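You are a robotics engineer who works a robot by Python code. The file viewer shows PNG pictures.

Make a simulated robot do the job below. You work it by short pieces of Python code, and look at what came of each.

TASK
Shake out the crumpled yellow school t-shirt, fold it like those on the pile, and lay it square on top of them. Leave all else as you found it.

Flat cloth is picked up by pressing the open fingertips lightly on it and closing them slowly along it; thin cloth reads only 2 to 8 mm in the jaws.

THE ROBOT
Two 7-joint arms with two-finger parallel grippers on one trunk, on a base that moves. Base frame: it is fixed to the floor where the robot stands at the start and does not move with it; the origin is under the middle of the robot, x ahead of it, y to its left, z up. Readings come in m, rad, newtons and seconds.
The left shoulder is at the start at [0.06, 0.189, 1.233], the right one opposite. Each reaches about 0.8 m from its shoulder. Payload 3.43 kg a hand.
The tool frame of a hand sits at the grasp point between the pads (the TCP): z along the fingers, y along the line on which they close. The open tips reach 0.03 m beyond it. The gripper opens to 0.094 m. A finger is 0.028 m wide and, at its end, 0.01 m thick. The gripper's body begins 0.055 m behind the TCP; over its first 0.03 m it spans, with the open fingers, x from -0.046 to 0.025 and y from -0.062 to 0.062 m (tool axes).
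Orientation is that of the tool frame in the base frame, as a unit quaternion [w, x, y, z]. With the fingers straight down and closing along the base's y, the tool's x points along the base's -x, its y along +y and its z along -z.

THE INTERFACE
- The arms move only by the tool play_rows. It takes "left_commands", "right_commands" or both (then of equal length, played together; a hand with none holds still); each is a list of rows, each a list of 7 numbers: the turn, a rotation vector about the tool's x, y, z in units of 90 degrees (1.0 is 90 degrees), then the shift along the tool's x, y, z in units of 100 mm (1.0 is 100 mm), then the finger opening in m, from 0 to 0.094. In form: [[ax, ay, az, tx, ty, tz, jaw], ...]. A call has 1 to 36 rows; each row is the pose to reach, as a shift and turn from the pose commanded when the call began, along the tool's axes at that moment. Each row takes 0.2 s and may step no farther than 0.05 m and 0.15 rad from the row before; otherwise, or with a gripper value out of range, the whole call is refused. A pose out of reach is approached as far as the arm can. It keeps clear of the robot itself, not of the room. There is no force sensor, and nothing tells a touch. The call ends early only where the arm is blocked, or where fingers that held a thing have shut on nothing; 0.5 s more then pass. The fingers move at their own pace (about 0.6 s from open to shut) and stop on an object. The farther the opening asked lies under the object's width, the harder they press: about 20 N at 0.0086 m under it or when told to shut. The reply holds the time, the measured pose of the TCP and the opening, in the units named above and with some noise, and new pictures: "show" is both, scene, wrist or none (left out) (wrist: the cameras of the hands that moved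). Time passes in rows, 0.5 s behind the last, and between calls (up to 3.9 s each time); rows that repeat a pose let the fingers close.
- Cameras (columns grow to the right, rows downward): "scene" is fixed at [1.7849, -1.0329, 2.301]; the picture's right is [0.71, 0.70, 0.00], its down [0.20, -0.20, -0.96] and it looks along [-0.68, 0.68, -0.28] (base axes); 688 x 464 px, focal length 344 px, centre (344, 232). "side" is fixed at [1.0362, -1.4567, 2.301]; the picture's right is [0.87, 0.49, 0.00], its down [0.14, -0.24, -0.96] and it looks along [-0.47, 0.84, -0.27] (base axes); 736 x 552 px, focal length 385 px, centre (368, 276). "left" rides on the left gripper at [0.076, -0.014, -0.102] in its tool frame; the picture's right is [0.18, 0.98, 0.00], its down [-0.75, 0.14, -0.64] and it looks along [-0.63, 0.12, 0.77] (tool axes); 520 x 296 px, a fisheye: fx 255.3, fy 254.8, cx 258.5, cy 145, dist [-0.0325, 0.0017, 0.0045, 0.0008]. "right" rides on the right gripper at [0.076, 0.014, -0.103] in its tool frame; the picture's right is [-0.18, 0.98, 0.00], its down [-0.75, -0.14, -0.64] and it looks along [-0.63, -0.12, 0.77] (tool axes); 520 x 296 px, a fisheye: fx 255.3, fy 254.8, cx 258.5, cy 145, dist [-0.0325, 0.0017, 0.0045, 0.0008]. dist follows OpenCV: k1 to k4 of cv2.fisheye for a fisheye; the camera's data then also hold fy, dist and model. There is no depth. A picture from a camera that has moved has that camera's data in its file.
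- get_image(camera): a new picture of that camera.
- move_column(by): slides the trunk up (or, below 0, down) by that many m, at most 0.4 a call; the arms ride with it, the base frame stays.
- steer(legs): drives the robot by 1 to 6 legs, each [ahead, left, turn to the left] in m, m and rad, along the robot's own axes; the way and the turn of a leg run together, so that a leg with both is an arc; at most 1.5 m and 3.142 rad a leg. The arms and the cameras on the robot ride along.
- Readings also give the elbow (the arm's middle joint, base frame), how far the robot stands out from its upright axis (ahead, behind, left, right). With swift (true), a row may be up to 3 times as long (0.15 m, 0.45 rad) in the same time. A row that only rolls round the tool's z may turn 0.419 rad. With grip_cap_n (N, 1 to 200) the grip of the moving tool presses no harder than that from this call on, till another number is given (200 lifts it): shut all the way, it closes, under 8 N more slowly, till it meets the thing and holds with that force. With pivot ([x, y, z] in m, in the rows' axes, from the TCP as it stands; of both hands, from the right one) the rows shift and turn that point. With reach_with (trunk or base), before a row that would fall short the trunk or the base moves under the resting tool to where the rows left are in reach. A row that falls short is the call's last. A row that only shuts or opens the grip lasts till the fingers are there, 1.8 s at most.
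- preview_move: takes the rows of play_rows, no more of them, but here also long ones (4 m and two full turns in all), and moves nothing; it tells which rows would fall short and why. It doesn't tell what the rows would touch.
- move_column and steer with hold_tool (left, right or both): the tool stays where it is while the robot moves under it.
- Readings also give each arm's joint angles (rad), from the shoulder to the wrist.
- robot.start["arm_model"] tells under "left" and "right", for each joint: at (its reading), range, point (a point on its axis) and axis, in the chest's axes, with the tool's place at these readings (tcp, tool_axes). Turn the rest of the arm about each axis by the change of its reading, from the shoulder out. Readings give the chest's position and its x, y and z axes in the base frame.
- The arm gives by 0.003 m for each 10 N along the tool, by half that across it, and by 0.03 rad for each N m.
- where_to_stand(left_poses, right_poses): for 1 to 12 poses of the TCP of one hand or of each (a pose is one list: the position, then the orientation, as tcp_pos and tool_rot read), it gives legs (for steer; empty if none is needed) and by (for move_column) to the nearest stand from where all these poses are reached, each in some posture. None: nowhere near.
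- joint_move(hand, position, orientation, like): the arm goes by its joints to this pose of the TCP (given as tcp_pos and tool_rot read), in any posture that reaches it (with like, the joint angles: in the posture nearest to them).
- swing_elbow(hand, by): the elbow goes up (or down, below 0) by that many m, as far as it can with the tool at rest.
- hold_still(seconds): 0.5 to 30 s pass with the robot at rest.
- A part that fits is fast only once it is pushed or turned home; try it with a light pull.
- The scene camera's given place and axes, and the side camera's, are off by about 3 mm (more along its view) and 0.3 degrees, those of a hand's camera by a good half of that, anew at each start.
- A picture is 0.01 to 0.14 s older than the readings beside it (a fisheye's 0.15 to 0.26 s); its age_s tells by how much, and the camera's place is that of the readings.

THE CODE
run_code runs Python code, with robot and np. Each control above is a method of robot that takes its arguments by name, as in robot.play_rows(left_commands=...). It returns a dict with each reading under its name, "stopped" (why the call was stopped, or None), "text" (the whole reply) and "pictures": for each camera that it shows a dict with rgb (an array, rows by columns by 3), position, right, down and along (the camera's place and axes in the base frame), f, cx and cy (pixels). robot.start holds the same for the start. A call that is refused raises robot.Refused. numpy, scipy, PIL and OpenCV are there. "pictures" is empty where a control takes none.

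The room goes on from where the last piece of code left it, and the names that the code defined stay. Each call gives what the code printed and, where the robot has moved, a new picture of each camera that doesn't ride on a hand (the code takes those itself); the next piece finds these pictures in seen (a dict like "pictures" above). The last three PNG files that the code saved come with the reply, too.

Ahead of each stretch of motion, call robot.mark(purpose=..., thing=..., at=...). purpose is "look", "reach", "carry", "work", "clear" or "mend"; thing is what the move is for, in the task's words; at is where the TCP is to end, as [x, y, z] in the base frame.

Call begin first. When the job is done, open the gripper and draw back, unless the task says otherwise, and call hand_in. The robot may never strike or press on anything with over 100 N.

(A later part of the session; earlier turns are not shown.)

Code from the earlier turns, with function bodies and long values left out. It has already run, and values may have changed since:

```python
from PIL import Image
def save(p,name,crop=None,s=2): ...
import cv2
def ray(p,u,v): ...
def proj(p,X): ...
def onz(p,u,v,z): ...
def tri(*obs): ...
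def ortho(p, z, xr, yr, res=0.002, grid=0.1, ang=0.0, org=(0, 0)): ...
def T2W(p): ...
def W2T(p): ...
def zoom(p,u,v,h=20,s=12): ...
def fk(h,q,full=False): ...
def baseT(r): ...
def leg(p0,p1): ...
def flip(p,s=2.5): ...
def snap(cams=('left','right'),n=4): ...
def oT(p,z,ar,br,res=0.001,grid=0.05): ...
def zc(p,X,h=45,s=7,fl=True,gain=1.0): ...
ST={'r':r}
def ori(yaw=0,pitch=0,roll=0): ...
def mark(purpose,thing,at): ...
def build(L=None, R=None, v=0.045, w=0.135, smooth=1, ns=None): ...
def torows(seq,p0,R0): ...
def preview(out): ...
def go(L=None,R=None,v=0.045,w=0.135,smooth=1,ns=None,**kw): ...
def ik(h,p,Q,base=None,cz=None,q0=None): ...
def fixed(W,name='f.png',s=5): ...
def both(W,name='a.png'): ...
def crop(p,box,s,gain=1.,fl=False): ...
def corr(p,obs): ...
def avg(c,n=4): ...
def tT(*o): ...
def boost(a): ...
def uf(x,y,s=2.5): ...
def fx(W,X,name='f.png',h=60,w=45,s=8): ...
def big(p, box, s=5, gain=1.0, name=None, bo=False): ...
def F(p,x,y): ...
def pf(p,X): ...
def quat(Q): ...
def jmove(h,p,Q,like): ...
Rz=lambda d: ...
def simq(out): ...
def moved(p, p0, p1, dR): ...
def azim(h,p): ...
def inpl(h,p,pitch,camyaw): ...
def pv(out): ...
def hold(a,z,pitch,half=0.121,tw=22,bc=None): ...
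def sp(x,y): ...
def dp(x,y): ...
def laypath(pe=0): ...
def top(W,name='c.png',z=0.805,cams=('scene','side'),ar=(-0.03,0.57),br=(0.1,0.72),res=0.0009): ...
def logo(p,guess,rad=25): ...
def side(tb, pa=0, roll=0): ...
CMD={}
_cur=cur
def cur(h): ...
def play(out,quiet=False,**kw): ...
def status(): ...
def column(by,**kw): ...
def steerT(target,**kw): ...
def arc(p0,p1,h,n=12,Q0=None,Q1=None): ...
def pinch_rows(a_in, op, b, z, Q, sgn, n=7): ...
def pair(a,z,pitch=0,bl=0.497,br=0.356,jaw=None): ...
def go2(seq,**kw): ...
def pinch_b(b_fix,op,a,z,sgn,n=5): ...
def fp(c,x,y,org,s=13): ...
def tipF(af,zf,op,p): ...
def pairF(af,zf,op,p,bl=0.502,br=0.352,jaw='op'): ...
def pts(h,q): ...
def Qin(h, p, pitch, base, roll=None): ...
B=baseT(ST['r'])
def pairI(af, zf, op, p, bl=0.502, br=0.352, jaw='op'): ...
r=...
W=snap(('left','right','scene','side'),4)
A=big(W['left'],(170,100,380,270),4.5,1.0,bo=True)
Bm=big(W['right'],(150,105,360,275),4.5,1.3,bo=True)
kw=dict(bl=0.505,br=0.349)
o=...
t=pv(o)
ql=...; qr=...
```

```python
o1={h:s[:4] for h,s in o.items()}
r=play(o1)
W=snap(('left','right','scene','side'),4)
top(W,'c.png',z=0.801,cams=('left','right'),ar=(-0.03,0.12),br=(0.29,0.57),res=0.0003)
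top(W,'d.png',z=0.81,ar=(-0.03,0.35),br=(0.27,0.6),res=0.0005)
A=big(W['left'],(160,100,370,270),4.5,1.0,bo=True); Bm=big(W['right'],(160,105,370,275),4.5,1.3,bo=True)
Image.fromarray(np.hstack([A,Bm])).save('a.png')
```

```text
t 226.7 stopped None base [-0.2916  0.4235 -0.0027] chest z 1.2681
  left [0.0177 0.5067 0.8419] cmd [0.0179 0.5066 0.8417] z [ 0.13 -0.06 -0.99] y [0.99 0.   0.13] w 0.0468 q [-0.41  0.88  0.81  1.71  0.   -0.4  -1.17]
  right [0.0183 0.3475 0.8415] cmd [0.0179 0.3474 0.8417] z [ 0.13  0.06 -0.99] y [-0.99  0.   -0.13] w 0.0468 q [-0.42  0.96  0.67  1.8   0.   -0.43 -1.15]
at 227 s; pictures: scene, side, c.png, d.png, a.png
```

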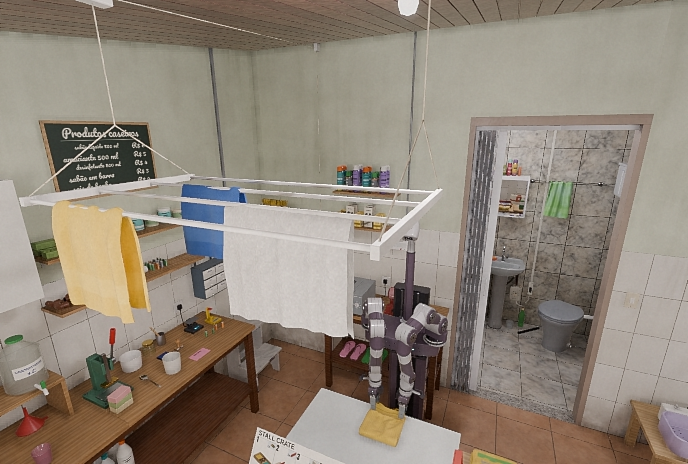

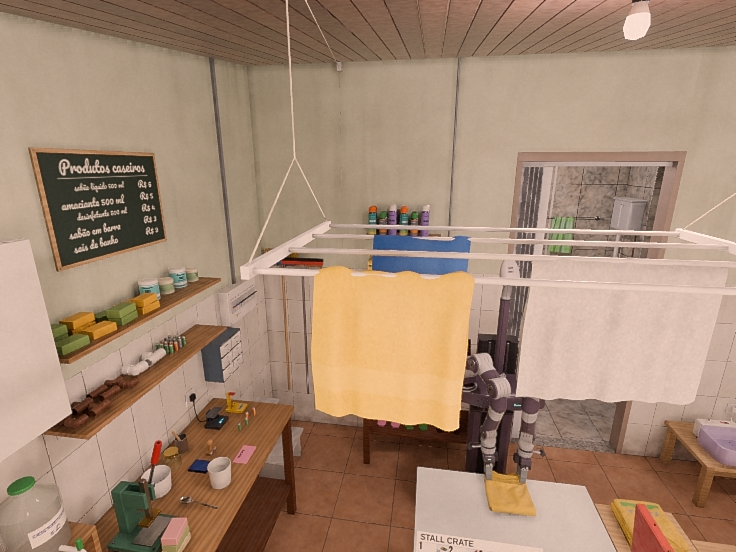

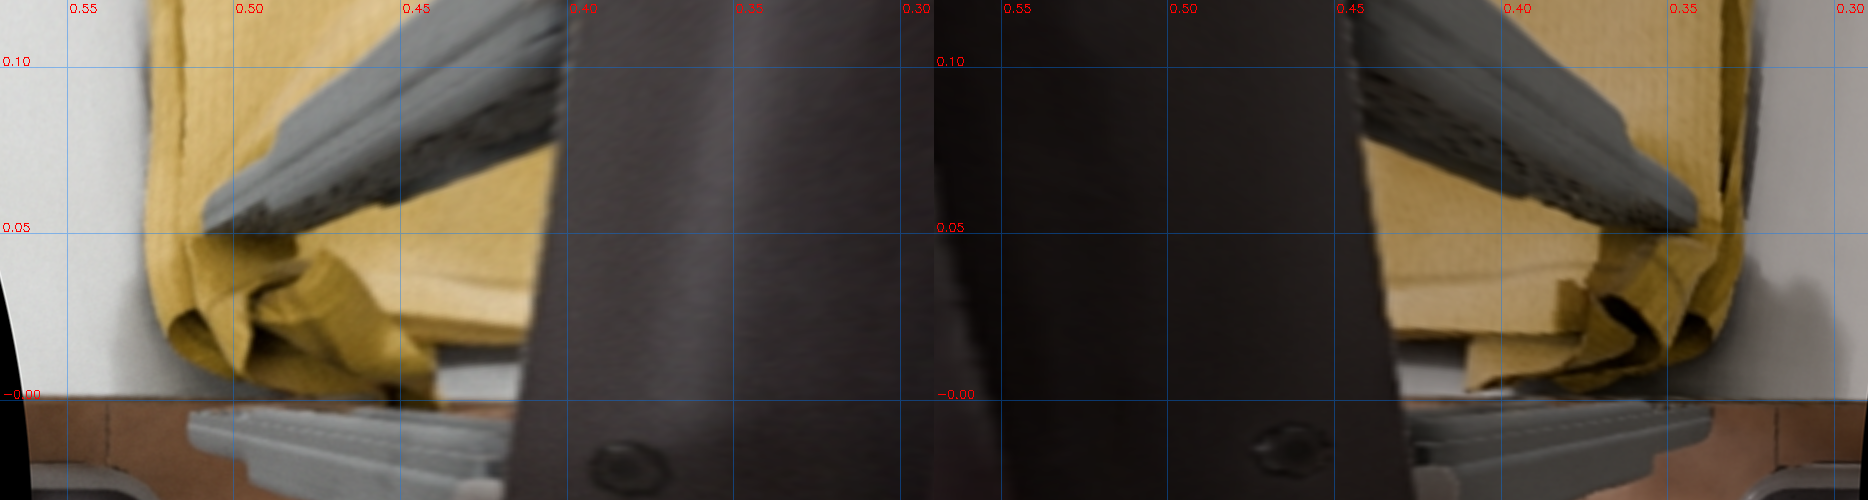

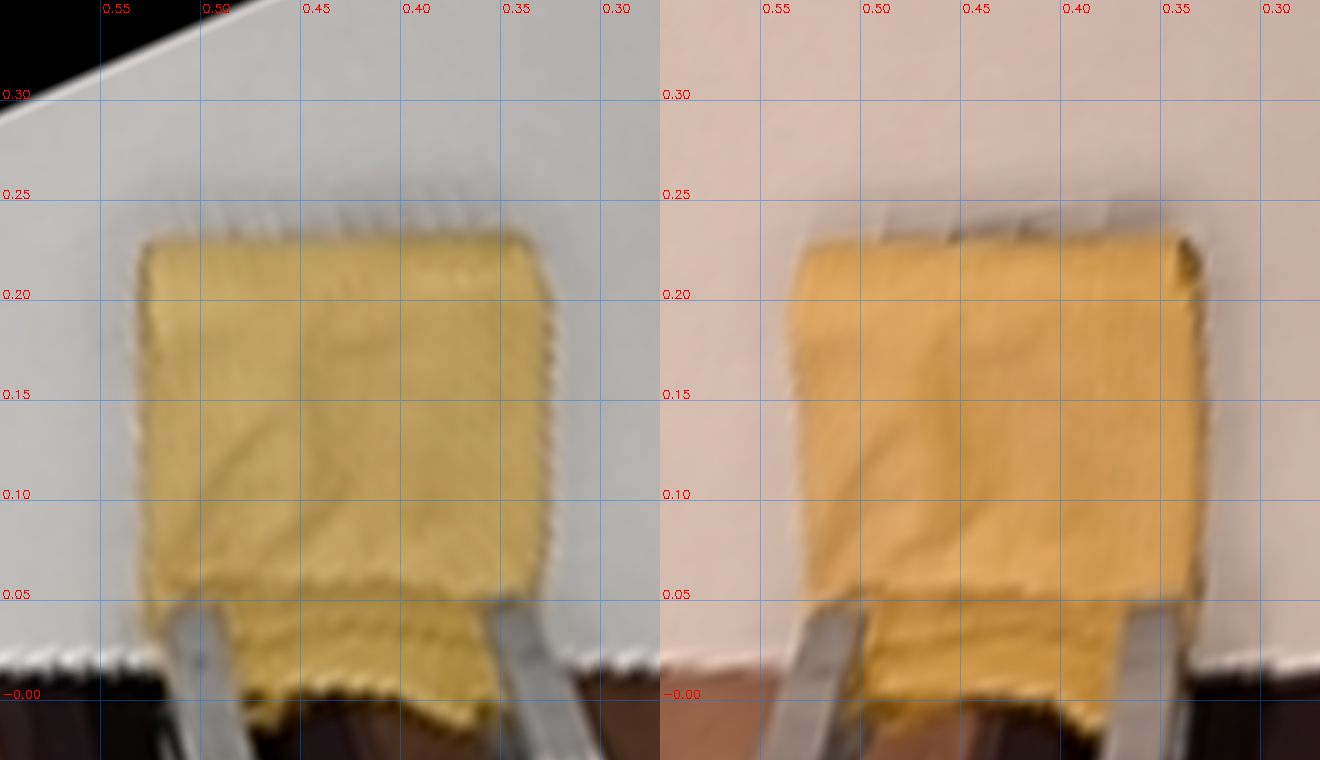

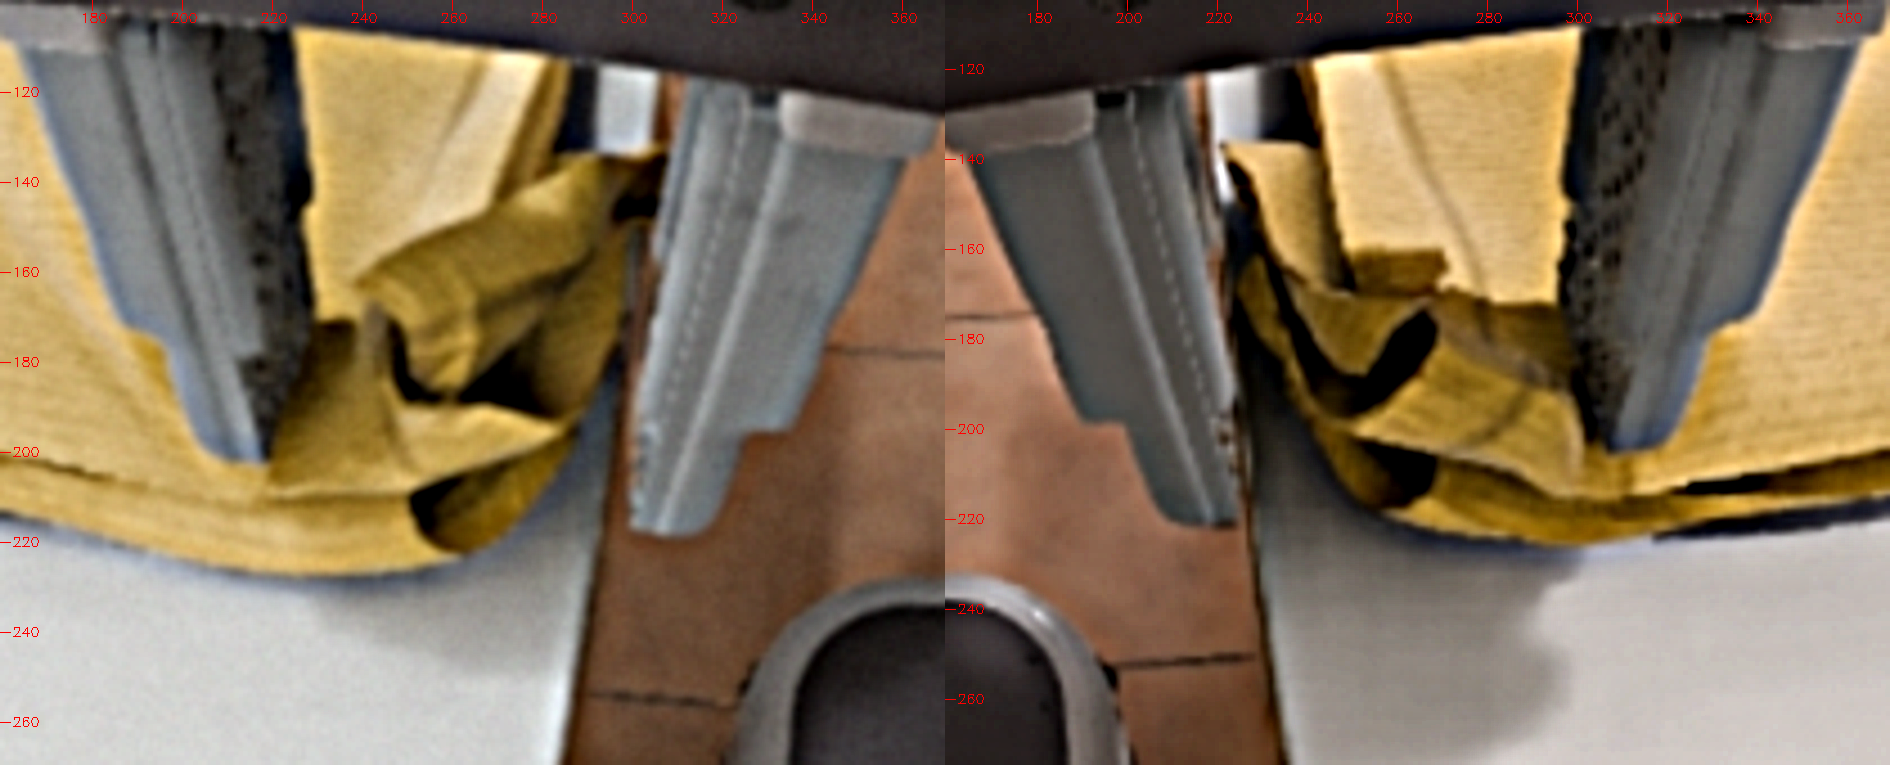

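```python
kw=dict(bl=0.505,br=0.349)
seq=[pairI(0.050,0.8095,0.047,8,**kw),pairI(0.053,0.805,0.047,8,**kw),pairI(0.054,0.8026,0.047,8,**kw)]
o=go2(seq,smooth=0)
r=play(o)
for h in ('left','right'): print(h,np.round(_cur(h)[0]-CMD[h][0],4) if h in CMD else None)
W=snap(('left','right'),4)
A=big(W['left'],(160,100,370,270),4.5,1.0,bo=True); Bm=big(W['right'],(160,105,370,275),4.5,1.3,bo=True)
Image.fromarray(np.hstack([A,Bm])).save('a.png')
```

```text
t 227.8 stopped None base [-0.2916  0.4235 -0.0027] chest z 1.2685
  left [0.025  0.5067 0.8319] cmd [0.0268 0.5065 0.8293] z [ 0.13 -0.06 -0.99] y [0.99 0.   0.13] w 0.0464 q [-0.39  0.93  0.79  1.66 -0.   -0.38 -1.18]
  right [0.0253 0.3474 0.8323] cmd [0.0269 0.3474 0.8293] z [ 0.13  0.06 -0.99] y [-0.99  0.   -0.13] w 0.0464 q [-0.41  1.    0.65  1.75  0.   -0.41 -1.16]
left [-0.0019  0.0002  0.0026]
right [-0.0015 -0.      0.003 ]
at 228 s; pictures: scene, side, a.png
```

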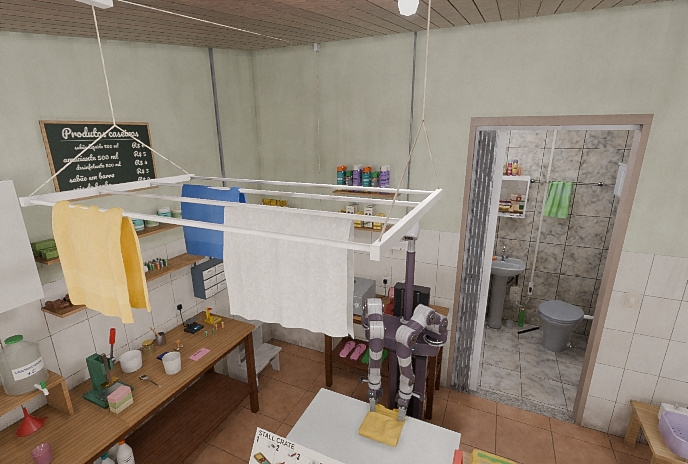

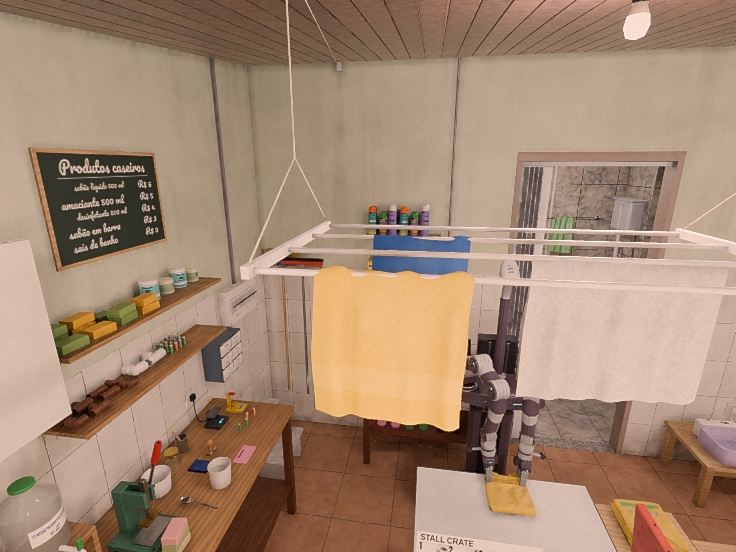

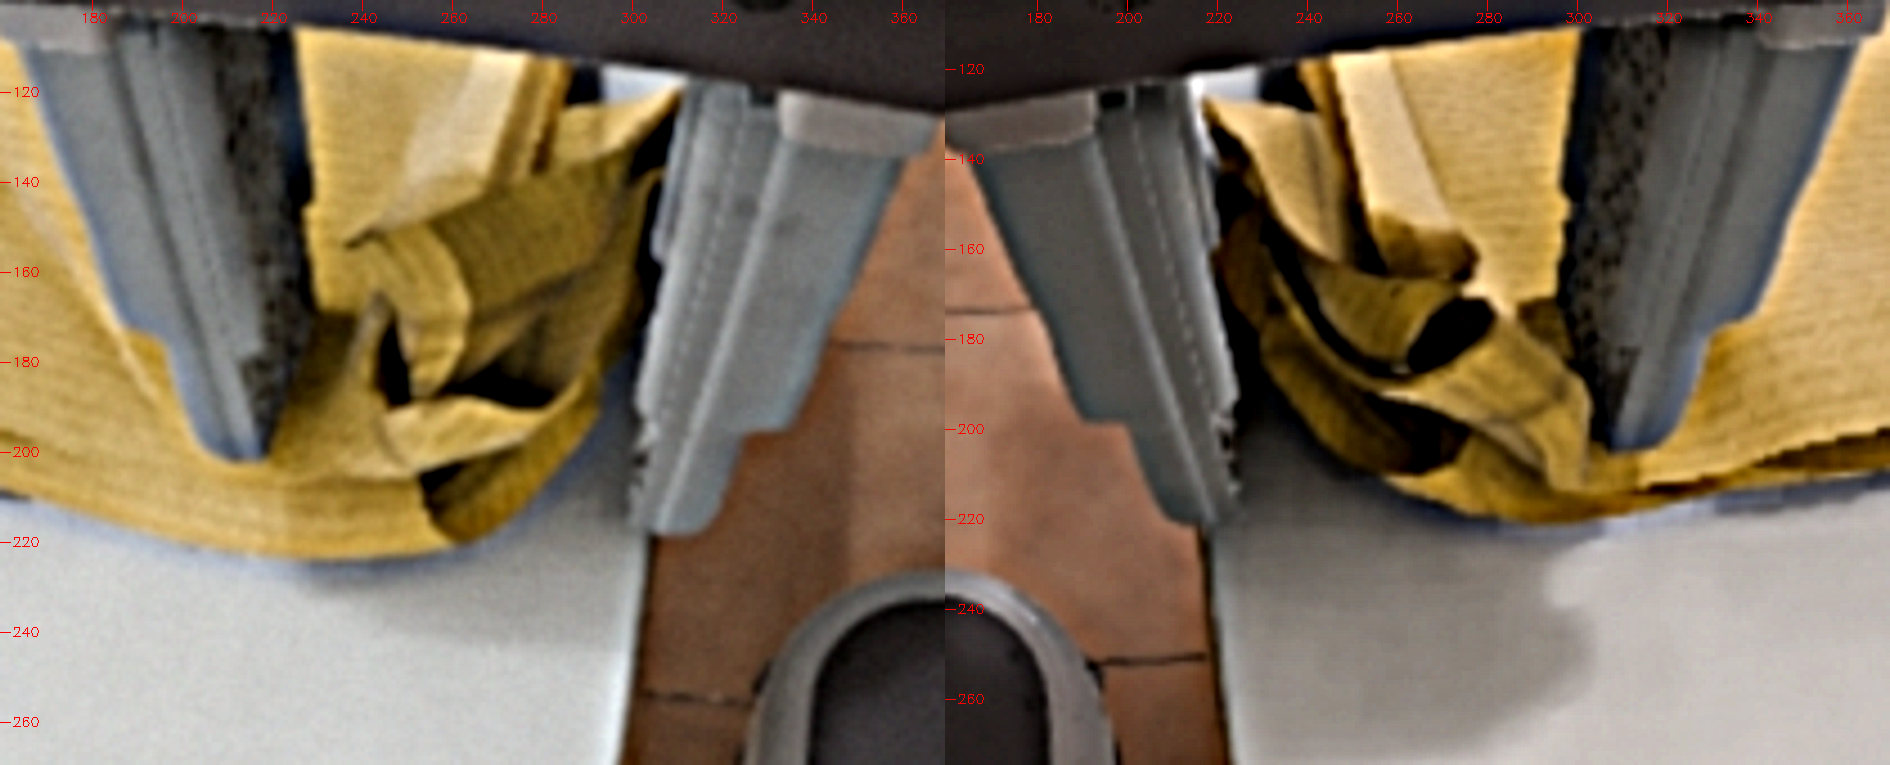

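```python
seq=[pairI(0.054,max(0.7968+op*0.13,0.8005),op,8,**kw) for op in (0.041,0.035,0.029,0.023,0.017,0.011)]+[pairI(0.054,0.8005,0.009,8,jaw=0.0,**kw)]*2
o=go2(seq,smooth=0)
r=play(o)
for h in ('left','right'): print(h,np.round(_cur(h)[0]-CMD[h][0],4) if h in CMD else None)
W=snap(('left','right','scene','side'),4)
A=big(W['left'],(160,100,370,270),4.5,1.0,bo=True); Bm=big(W['right'],(160,105,370,275),4.5,1.3,bo=True)
Image.fromarray(np.hstack([A,Bm])).save('a.png')
top(W,'d.png',z=0.81,ar=(-0.03,0.35),br=(0.27,0.6),res=0.0005)
```

```text
t 229.9 stopped None base [-0.2916  0.4235 -0.0027] chest z 1.2681
  left [0.044  0.5066 0.8332] cmd [0.0456 0.5065 0.8296] z [ 0.14 -0.05 -0.99] y [0.99 0.   0.14] w 0.0088 q [-0.37  0.93  0.76  1.63 -0.   -0.33 -1.2 ]
  right [0.044  0.3473 0.8341] cmd [0.0457 0.3474 0.8296] z [ 0.14  0.06 -0.99] y [-0.99  0.   -0.14] w 0.0092 q [-0.38  1.01  0.62  1.72 -0.   -0.36 -1.18]
left [-0.0017  0.0001  0.0036]
right [-0.0017 -0.0001  0.0045]
at 230 s; pictures: scene, side, a.png, d.png
```

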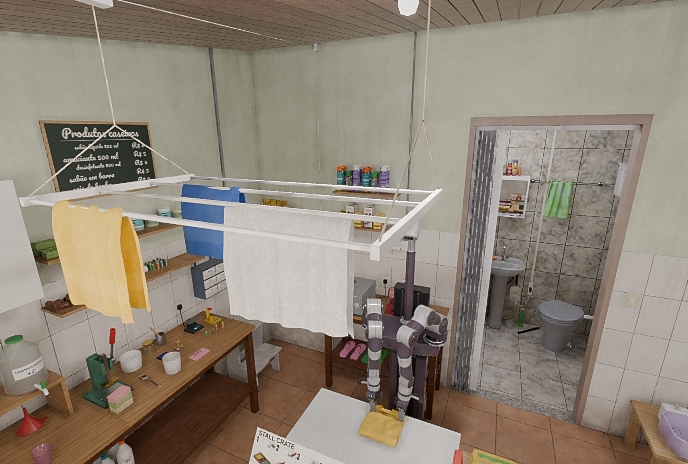

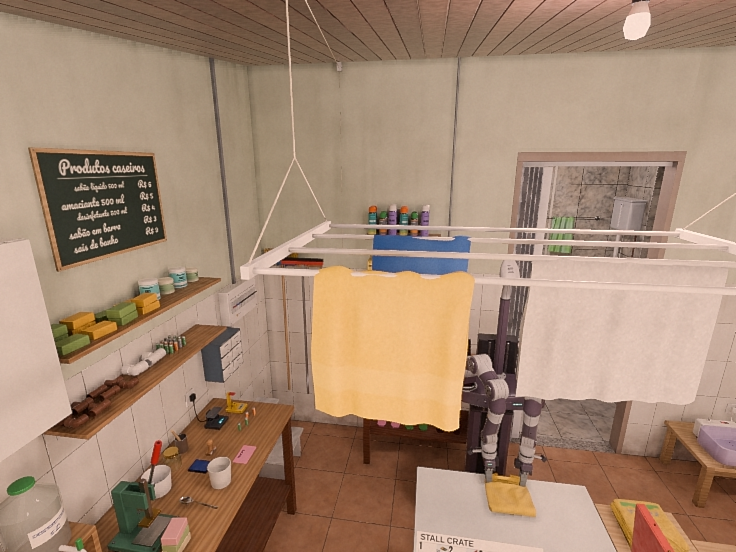

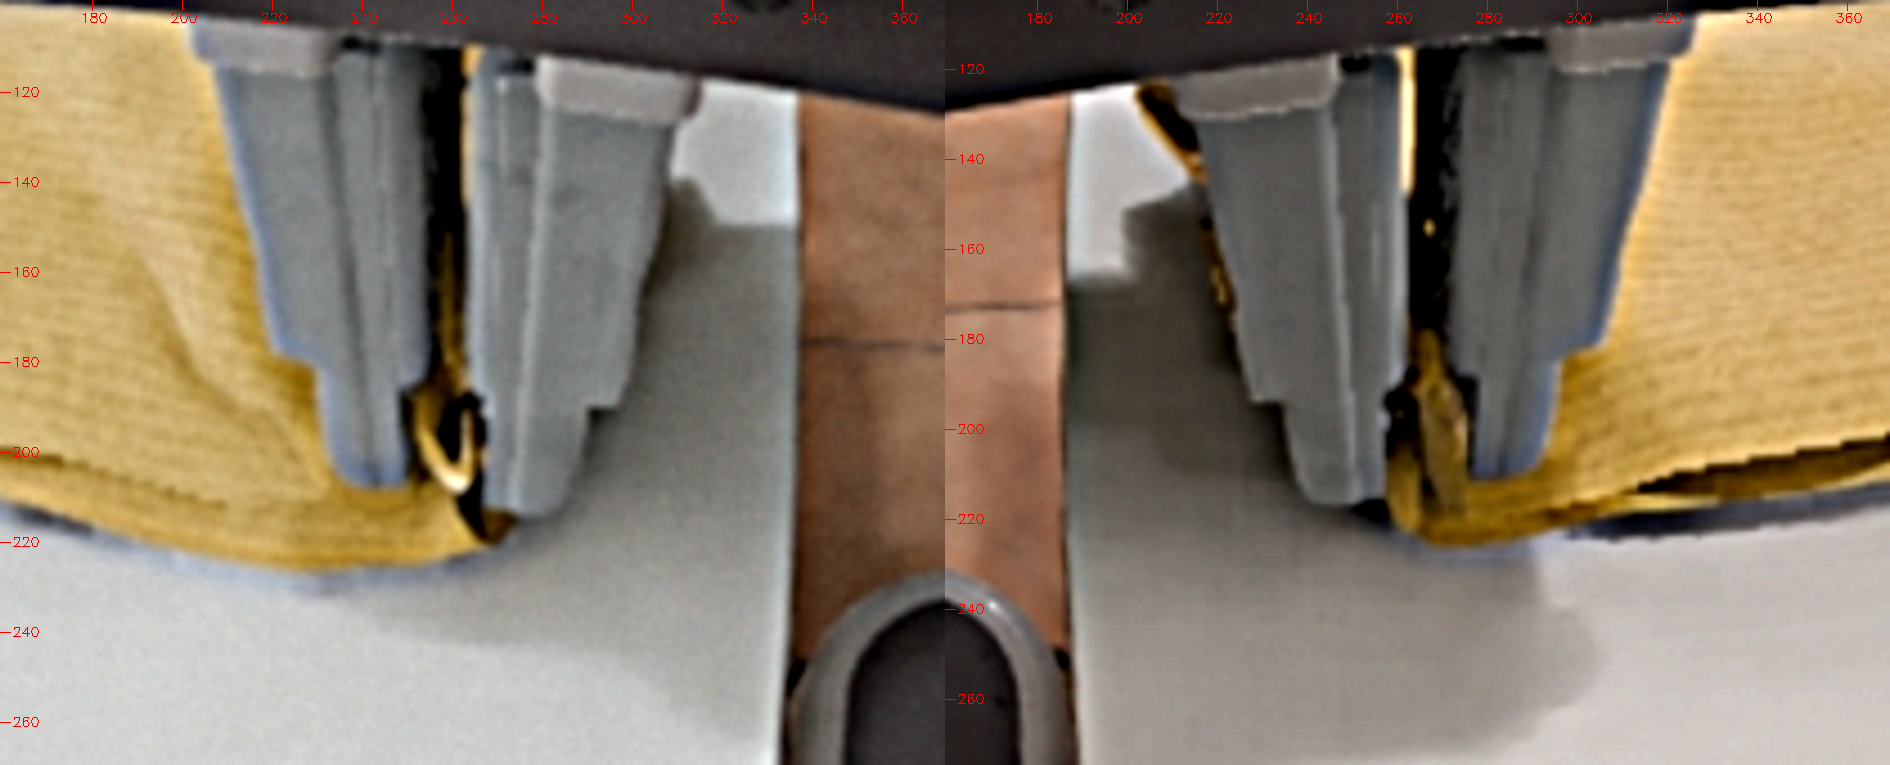

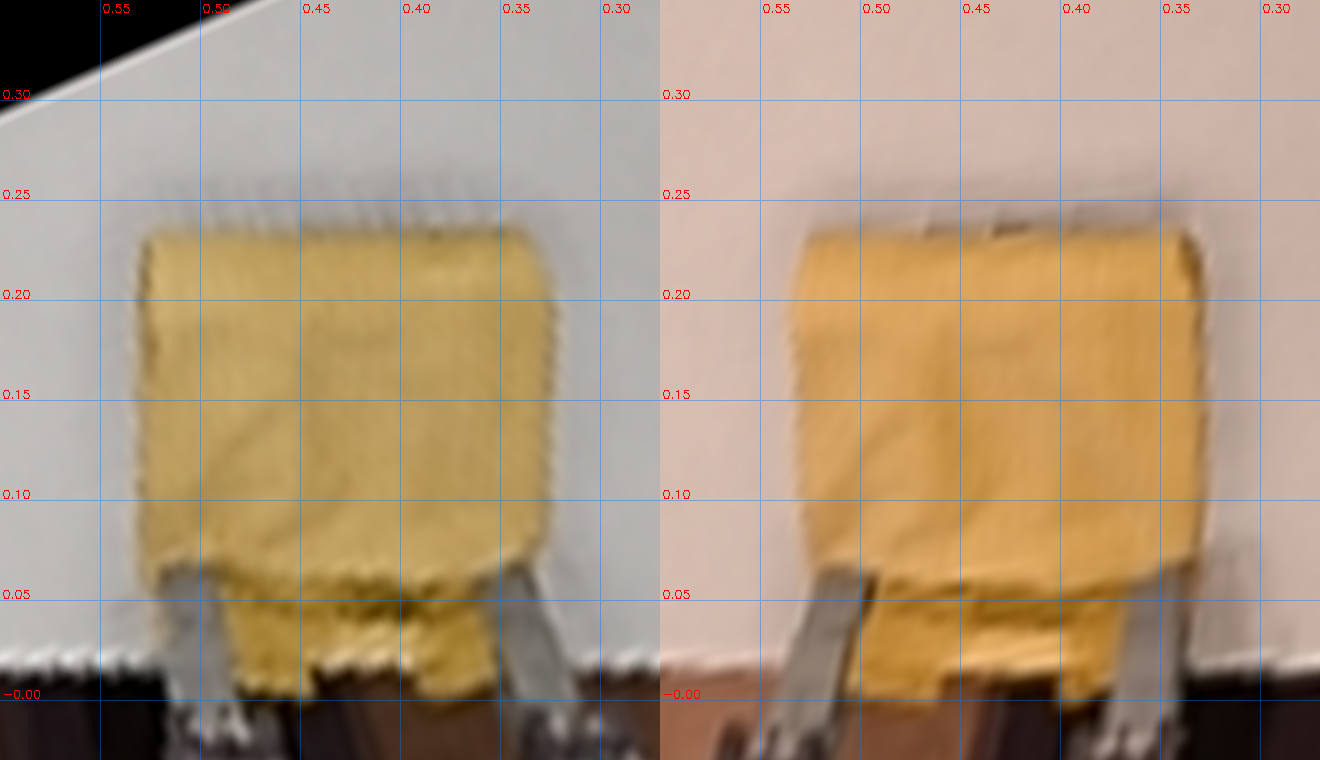

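```python
mark('carry','folded t-shirt',[0.14,0.505,1.10])
kw=dict(bl=0.505,br=0.349,jaw=0.0)
seq=[pairI(0.055,0.815,0.009,8,**kw),pairI(0.058,0.845,0.009,8,**kw),pairI(0.070,0.885,0.009,8,**kw)]
o=go2(seq,smooth=0,v=0.03)
t=pv(o); print(t[-200:])
if 'every row is in reach' in t: r=play(o)
W=snap(('left','right','scene','side'),4)
both(W,'a.png'); Image.open('a.png').resize((1040,1184),Image.BICUBIC).save('a.png')
A=big(W['left'],(160,100,370,295),4.5,1.0,bo=True); Bm=big(W['right'],(160,100,370,295),4.5,1.3,bo=True)
Image.fromarray(np.hstack([A,Bm])).save('b.png')
```

```text
every row is in reach
t 231.4 stopped None base [-0.2916  0.4235 -0.0027] chest z 1.2681
  left [0.0612 0.5067 0.9138] cmd [0.0616 0.5064 0.9141] z [ 0.13 -0.05 -0.99] y [0.99 0.   0.13] w 0.0076 q [-0.35  0.66  0.71  1.82  0.01 -0.19 -1.23]
  right [0.0613 0.3475 0.9143] cmd [0.0616 0.3475 0.9141] z [ 0.13  0.06 -0.99] y [-0.99  0.   -0.13] w 0.0072 q [-0.36  0.74  0.58  1.9  -0.01 -0.23 -1.19]
at 232 s; pictures: scene, side, a.png, b.png
```

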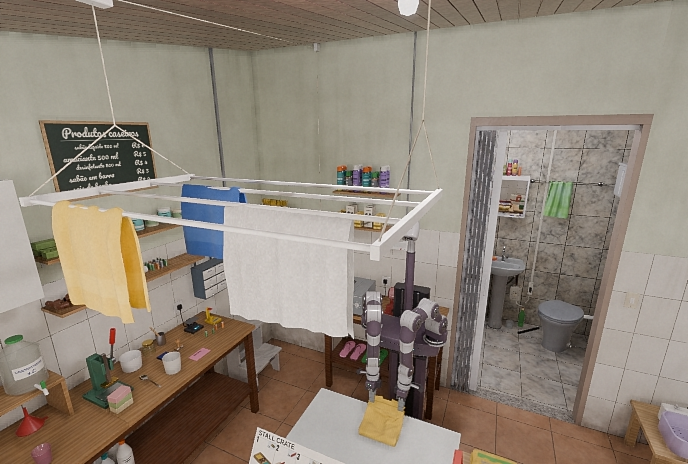

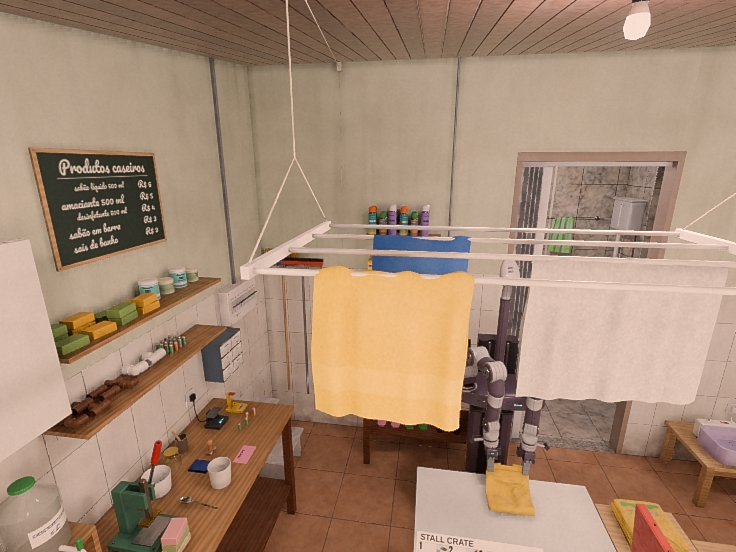

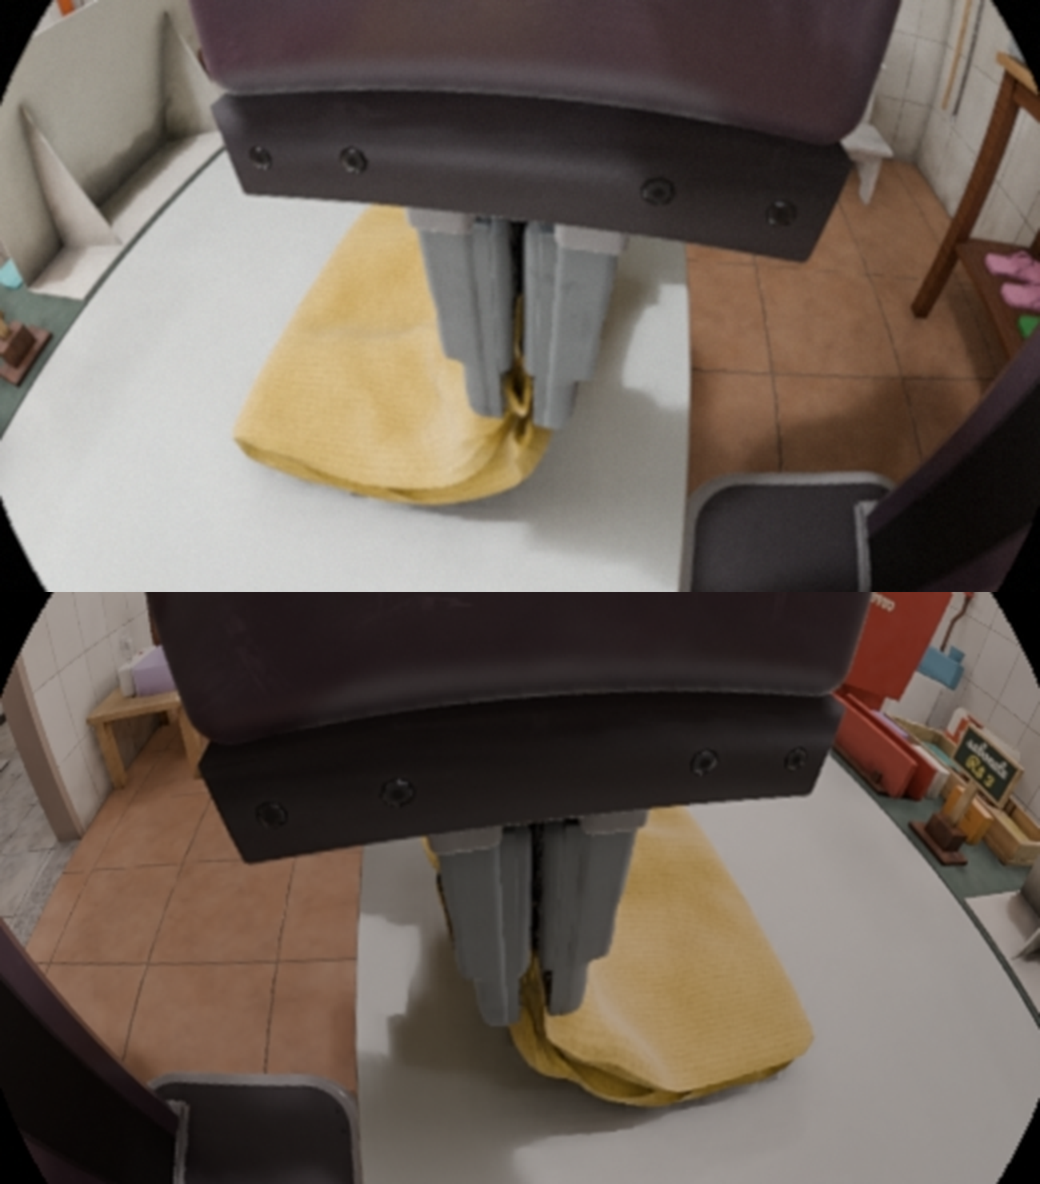

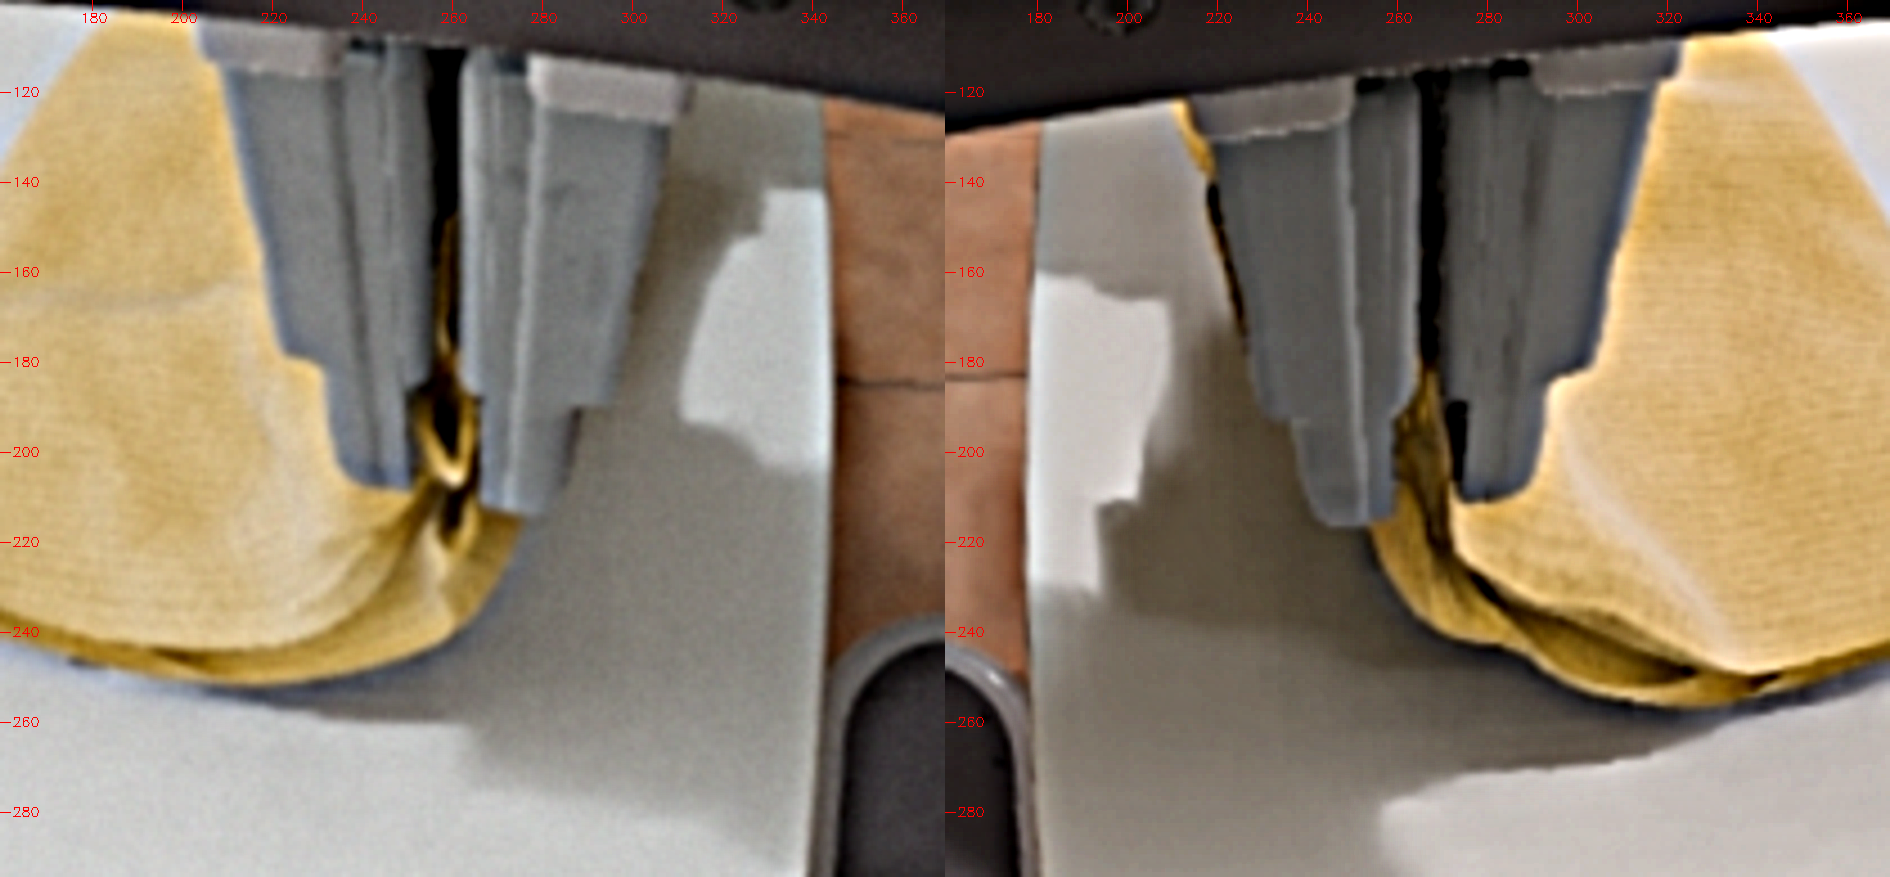

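```python
seq=[pairI(0.098,0.925,0.008,8,**kw),pairI(0.135,0.962,0.008,8,**kw),pairI(0.16,0.995,0.008,8,**kw),pairI(0.155,1.035,0.008,8,**kw),pairI(0.135,1.075,0.008,8,**kw)]
o=go2(seq,smooth=1,v=0.035)
t=pv(o); print(len(o['left']),t[-200:]); simq(o)
if 'every row is in reach' in t: r=play(o)
W=snap(('left','right','scene','side'),4)
both(W,'a.png'); Image.open('a.png').resize((1040,1184),Image.BICUBIC).save('a.png')
fx(W,[0.135,0.427,0.98],'f.png',h=40,w=40,s=11)
```

```text
10 every row is in reach
left
[[ 0.   -0.33  0.62  0.67  1.83 -0.01 -0.12 -1.23  0.  ]
 [ 1.   -0.32  0.58  0.64  1.83 -0.02 -0.05 -1.23  0.  ]
 [ 3.   -0.29  0.54  0.57  1.78  0.01  0.12 -1.29  0.  ]
 [ 4.   -0.28  0.51  0.54  1.75  0.    0.19 -1.3   0.  ]
 [ 6.   -0.27  0.45  0.49  1.76  0.    0.3  -1.3   0.  ]
 [ 7.   -0.27  0.41  0.46  1.81  0.    0.34 -1.3   0.  ]
 [ 9.   -0.29  0.32  0.36  1.94  0.    0.39 -1.28  0.  ]] max err 0.0
right
[[ 0.   -0.36  0.7   0.55  1.9  -0.   -0.14 -1.21  0.  ]
 [ 1.   -0.34  0.66  0.52  1.89 -0.   -0.06 -1.23  0.  ]
 [ 3.   -0.31  0.6   0.46  1.84 -0.    0.11 -1.26  0.  ]
 [ 4.   -0.3   0.58  0.44  1.81  0.    0.18 -1.27  0.  ]
 [ 6.   -0.29  0.51  0.39  1.81  0.    0.29 -1.28  0.  ]
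 [ 7.   -0.3   0.47  0.35  1.86 -0.    0.33 -1.28  0.  ]
 [ 9.   -0.31  0.37  0.27  1.98  0.    0.39 -1.26  0.  ]] max err 0.0
t 234.1 stopped None base [-0.2916  0.4235 -0.0027] chest z 1.2679
  left [0.1254 0.5066 1.1042] cmd [0.127  0.5062 1.1042] z [ 0.14 -0.04 -0.99] y [0.99 0.   0.14] w 0.0076 q [-0.29  0.28  0.42  1.9   0.01  0.41 -1.29]
  right [0.1257 0.3477 1.1044] cmd [0.1271 0.3477 1.1042] z [ 0.14  0.04 -0.99] y [-0.99  0.   -0.14] w 0.0072 q [-0.3   0.35  0.3   1.96 -0.01  0.39 -1.26]
scene crop origin 342 359 scale 11
side crop origin 471 426 scale 11
at 236 s; pictures: scene, side, a.png, f.png
```

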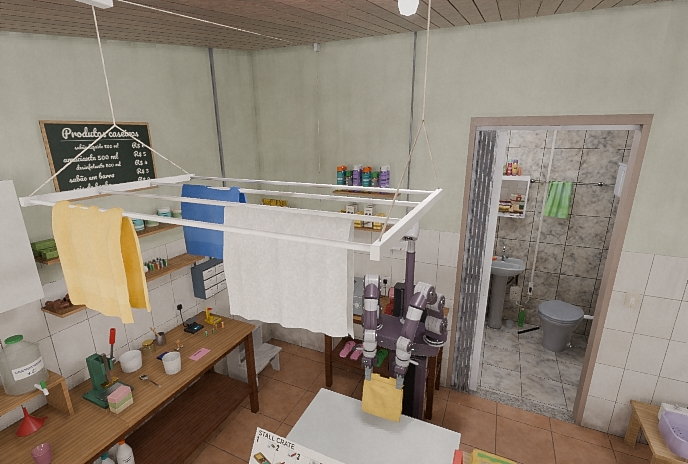

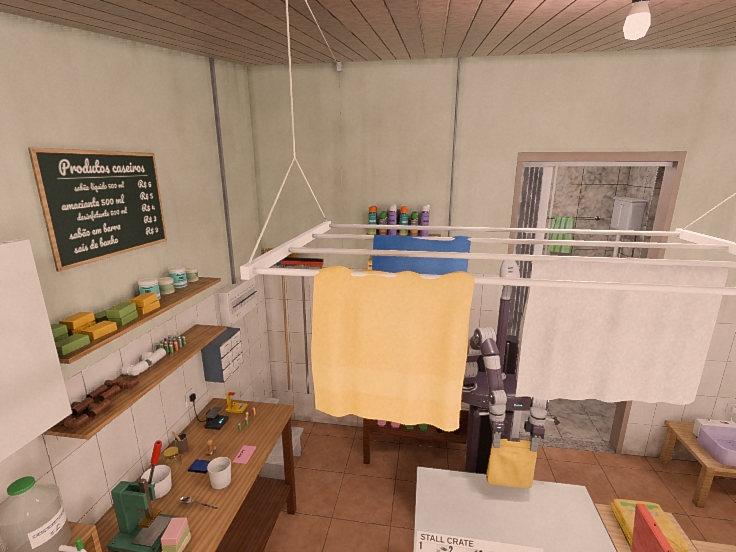

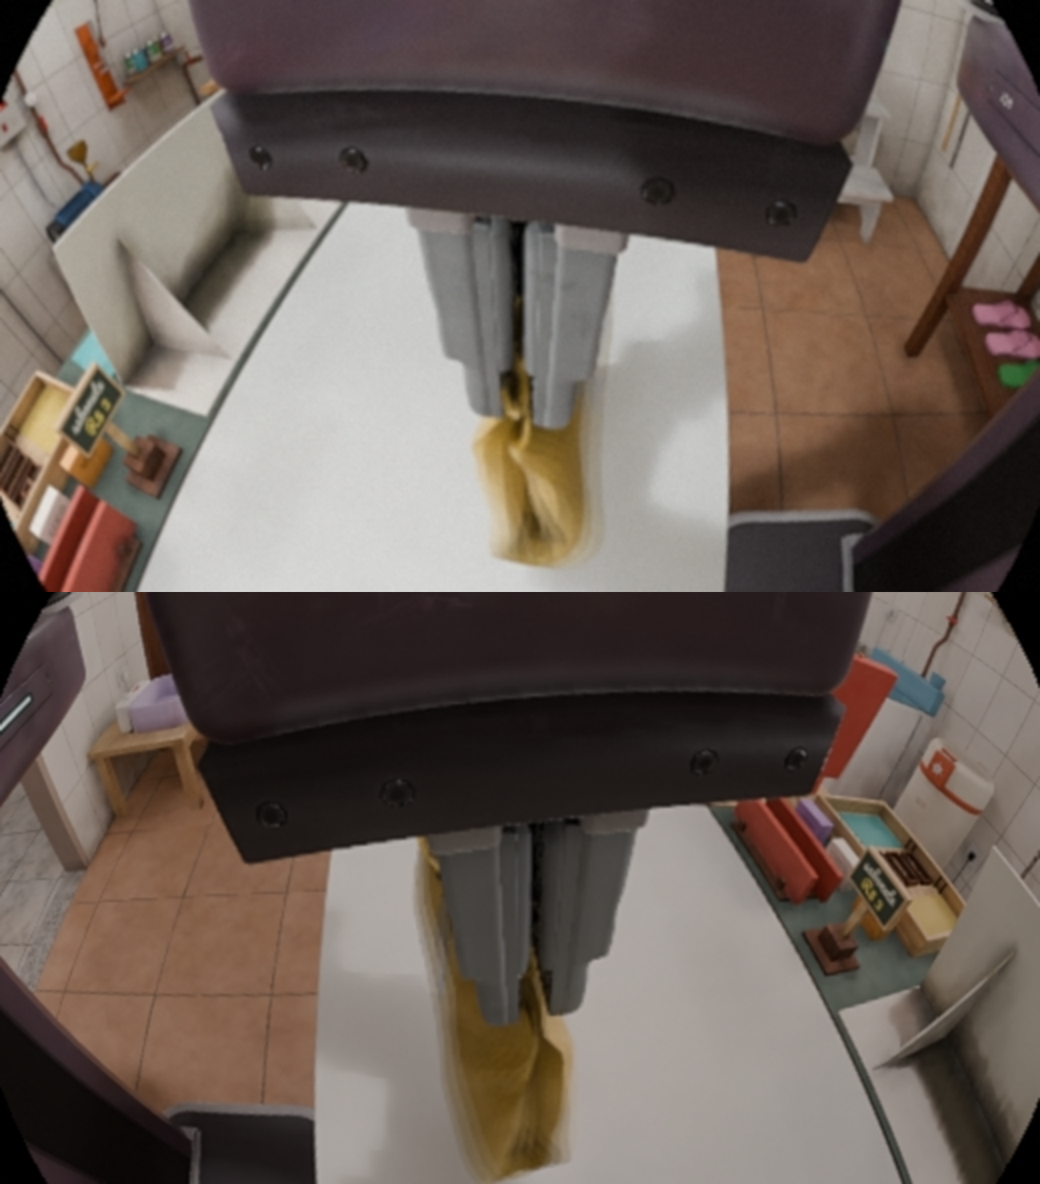

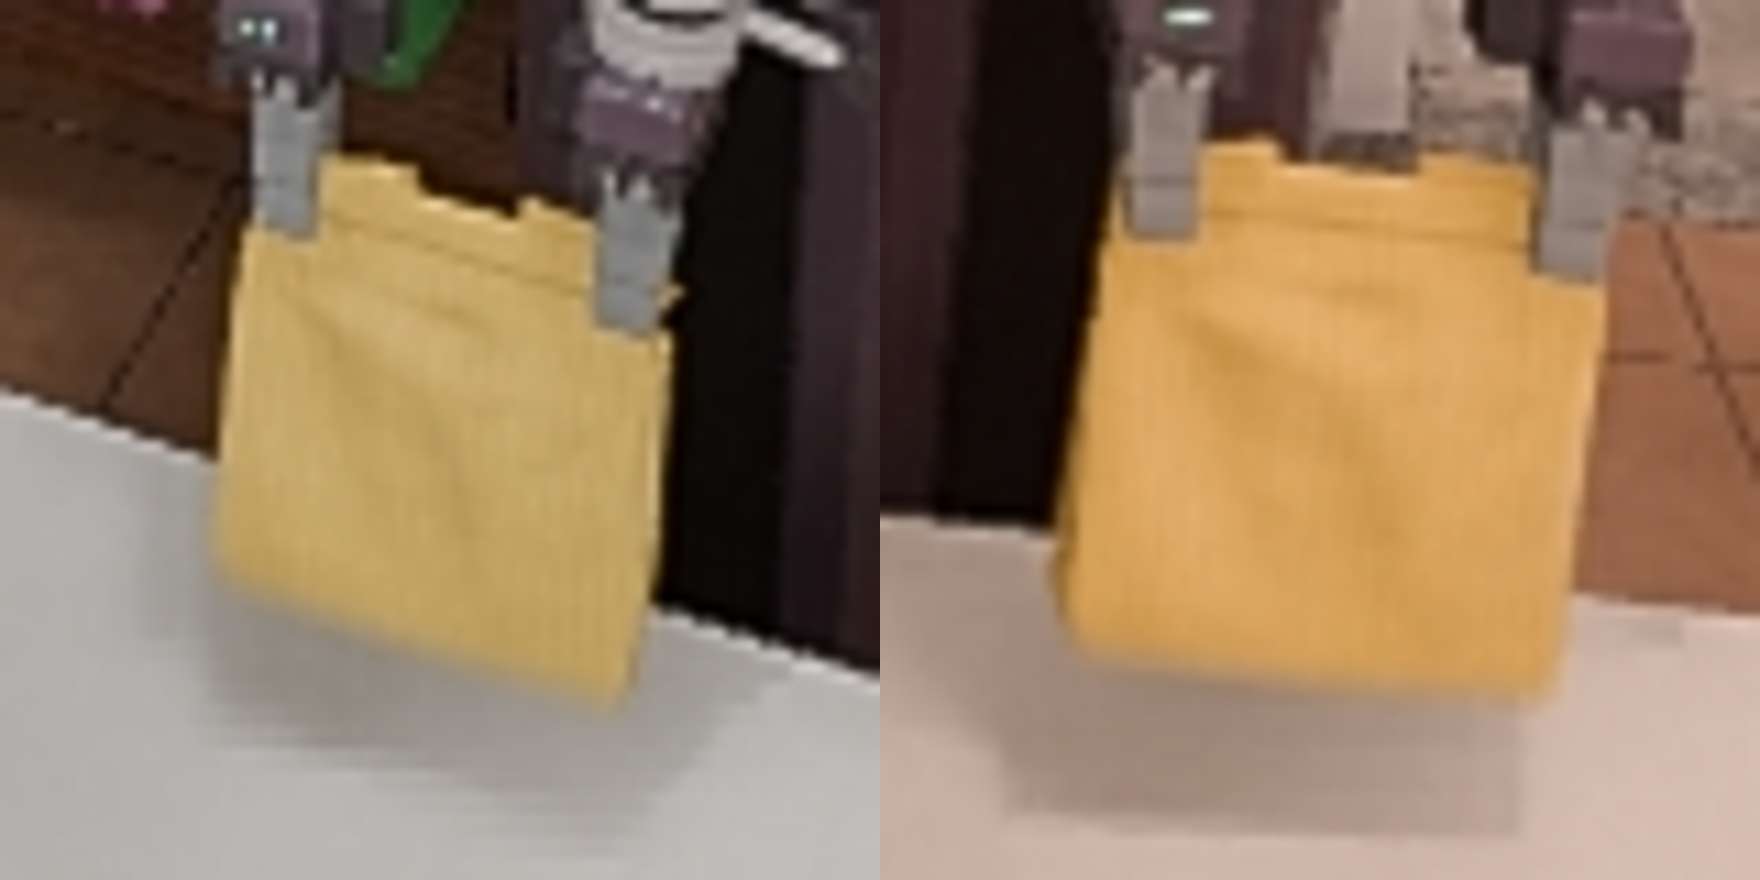

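```python
W=snap(('left','right','scene','side'),6)
fx(W,[0.135,0.427,0.98],'f.png',h=40,w=40,s=11)
def frontal(p,a,br=(0.28,0.58),zr=(0.82,1.15),res=0.0005,grid=0.05):
    bs=np.arange(br[1],br[0],-res); zs=np.arange(zr[1],zr[0],-res)
    Bb,Z=np.meshgrid(bs,zs); P=np.stack([np.full(Bb.size,a),Bb.ravel(),Z.ravel()],1)
    c,s=np.cos(np.radians(-69.4)),np.sin(np.radians(-69.4)); 
    o0=T2W([0,0,0]); ea=T2W([1,0,0])-o0; eb=T2W([0,1,0])-o0
    Pw=o0+P[:,:1]*ea+P[:,1:2]*eb+P[:,2:3]*np.array([0,0,1.])
    uv=np.asarray(proj(p,Pw),np.float32).reshape(Bb.shape+(2,))
    im=cv2.remap(p['rgb'],uv[...,0],uv[...,1],cv2.INTER_CUBIC).copy()
    for b in np.arange(np.ceil(br[0]/grid)*grid,br[1],grid):
        x=int((br[1]-b)/res); cv2.line(im,(x,0),(x,im.shape[0]),(0,120,255),1); cv2.putText(im,'%.2f'%b,(x+2,12),0,0.4,(255,0,0),1)
    for z in np.arange(np.ceil(zr[0]/grid)*grid,zr[1],grid):
        y=int((zr[1]-z)/res); cv2.line(im,(0,y),(im.shape[1],y),(0,120,255),1); cv2.putText(im,'%.2f'%z,(2,y-2),0,0.4,(255,0,0),1)
    return im
Image.fromarray(np.hstack([frontal(W[c],0.14) for c in ('scene','side')])).save('g.png')
both(W,'a.png'); Image.open('a.png').resize((1040,1184),Image.BICUBIC).save('a.png')
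```

```text
scene crop origin 342 359 scale 11
side crop origin 471 426 scale 11
at 237 s; pictures: f.png, g.png, a.png
```

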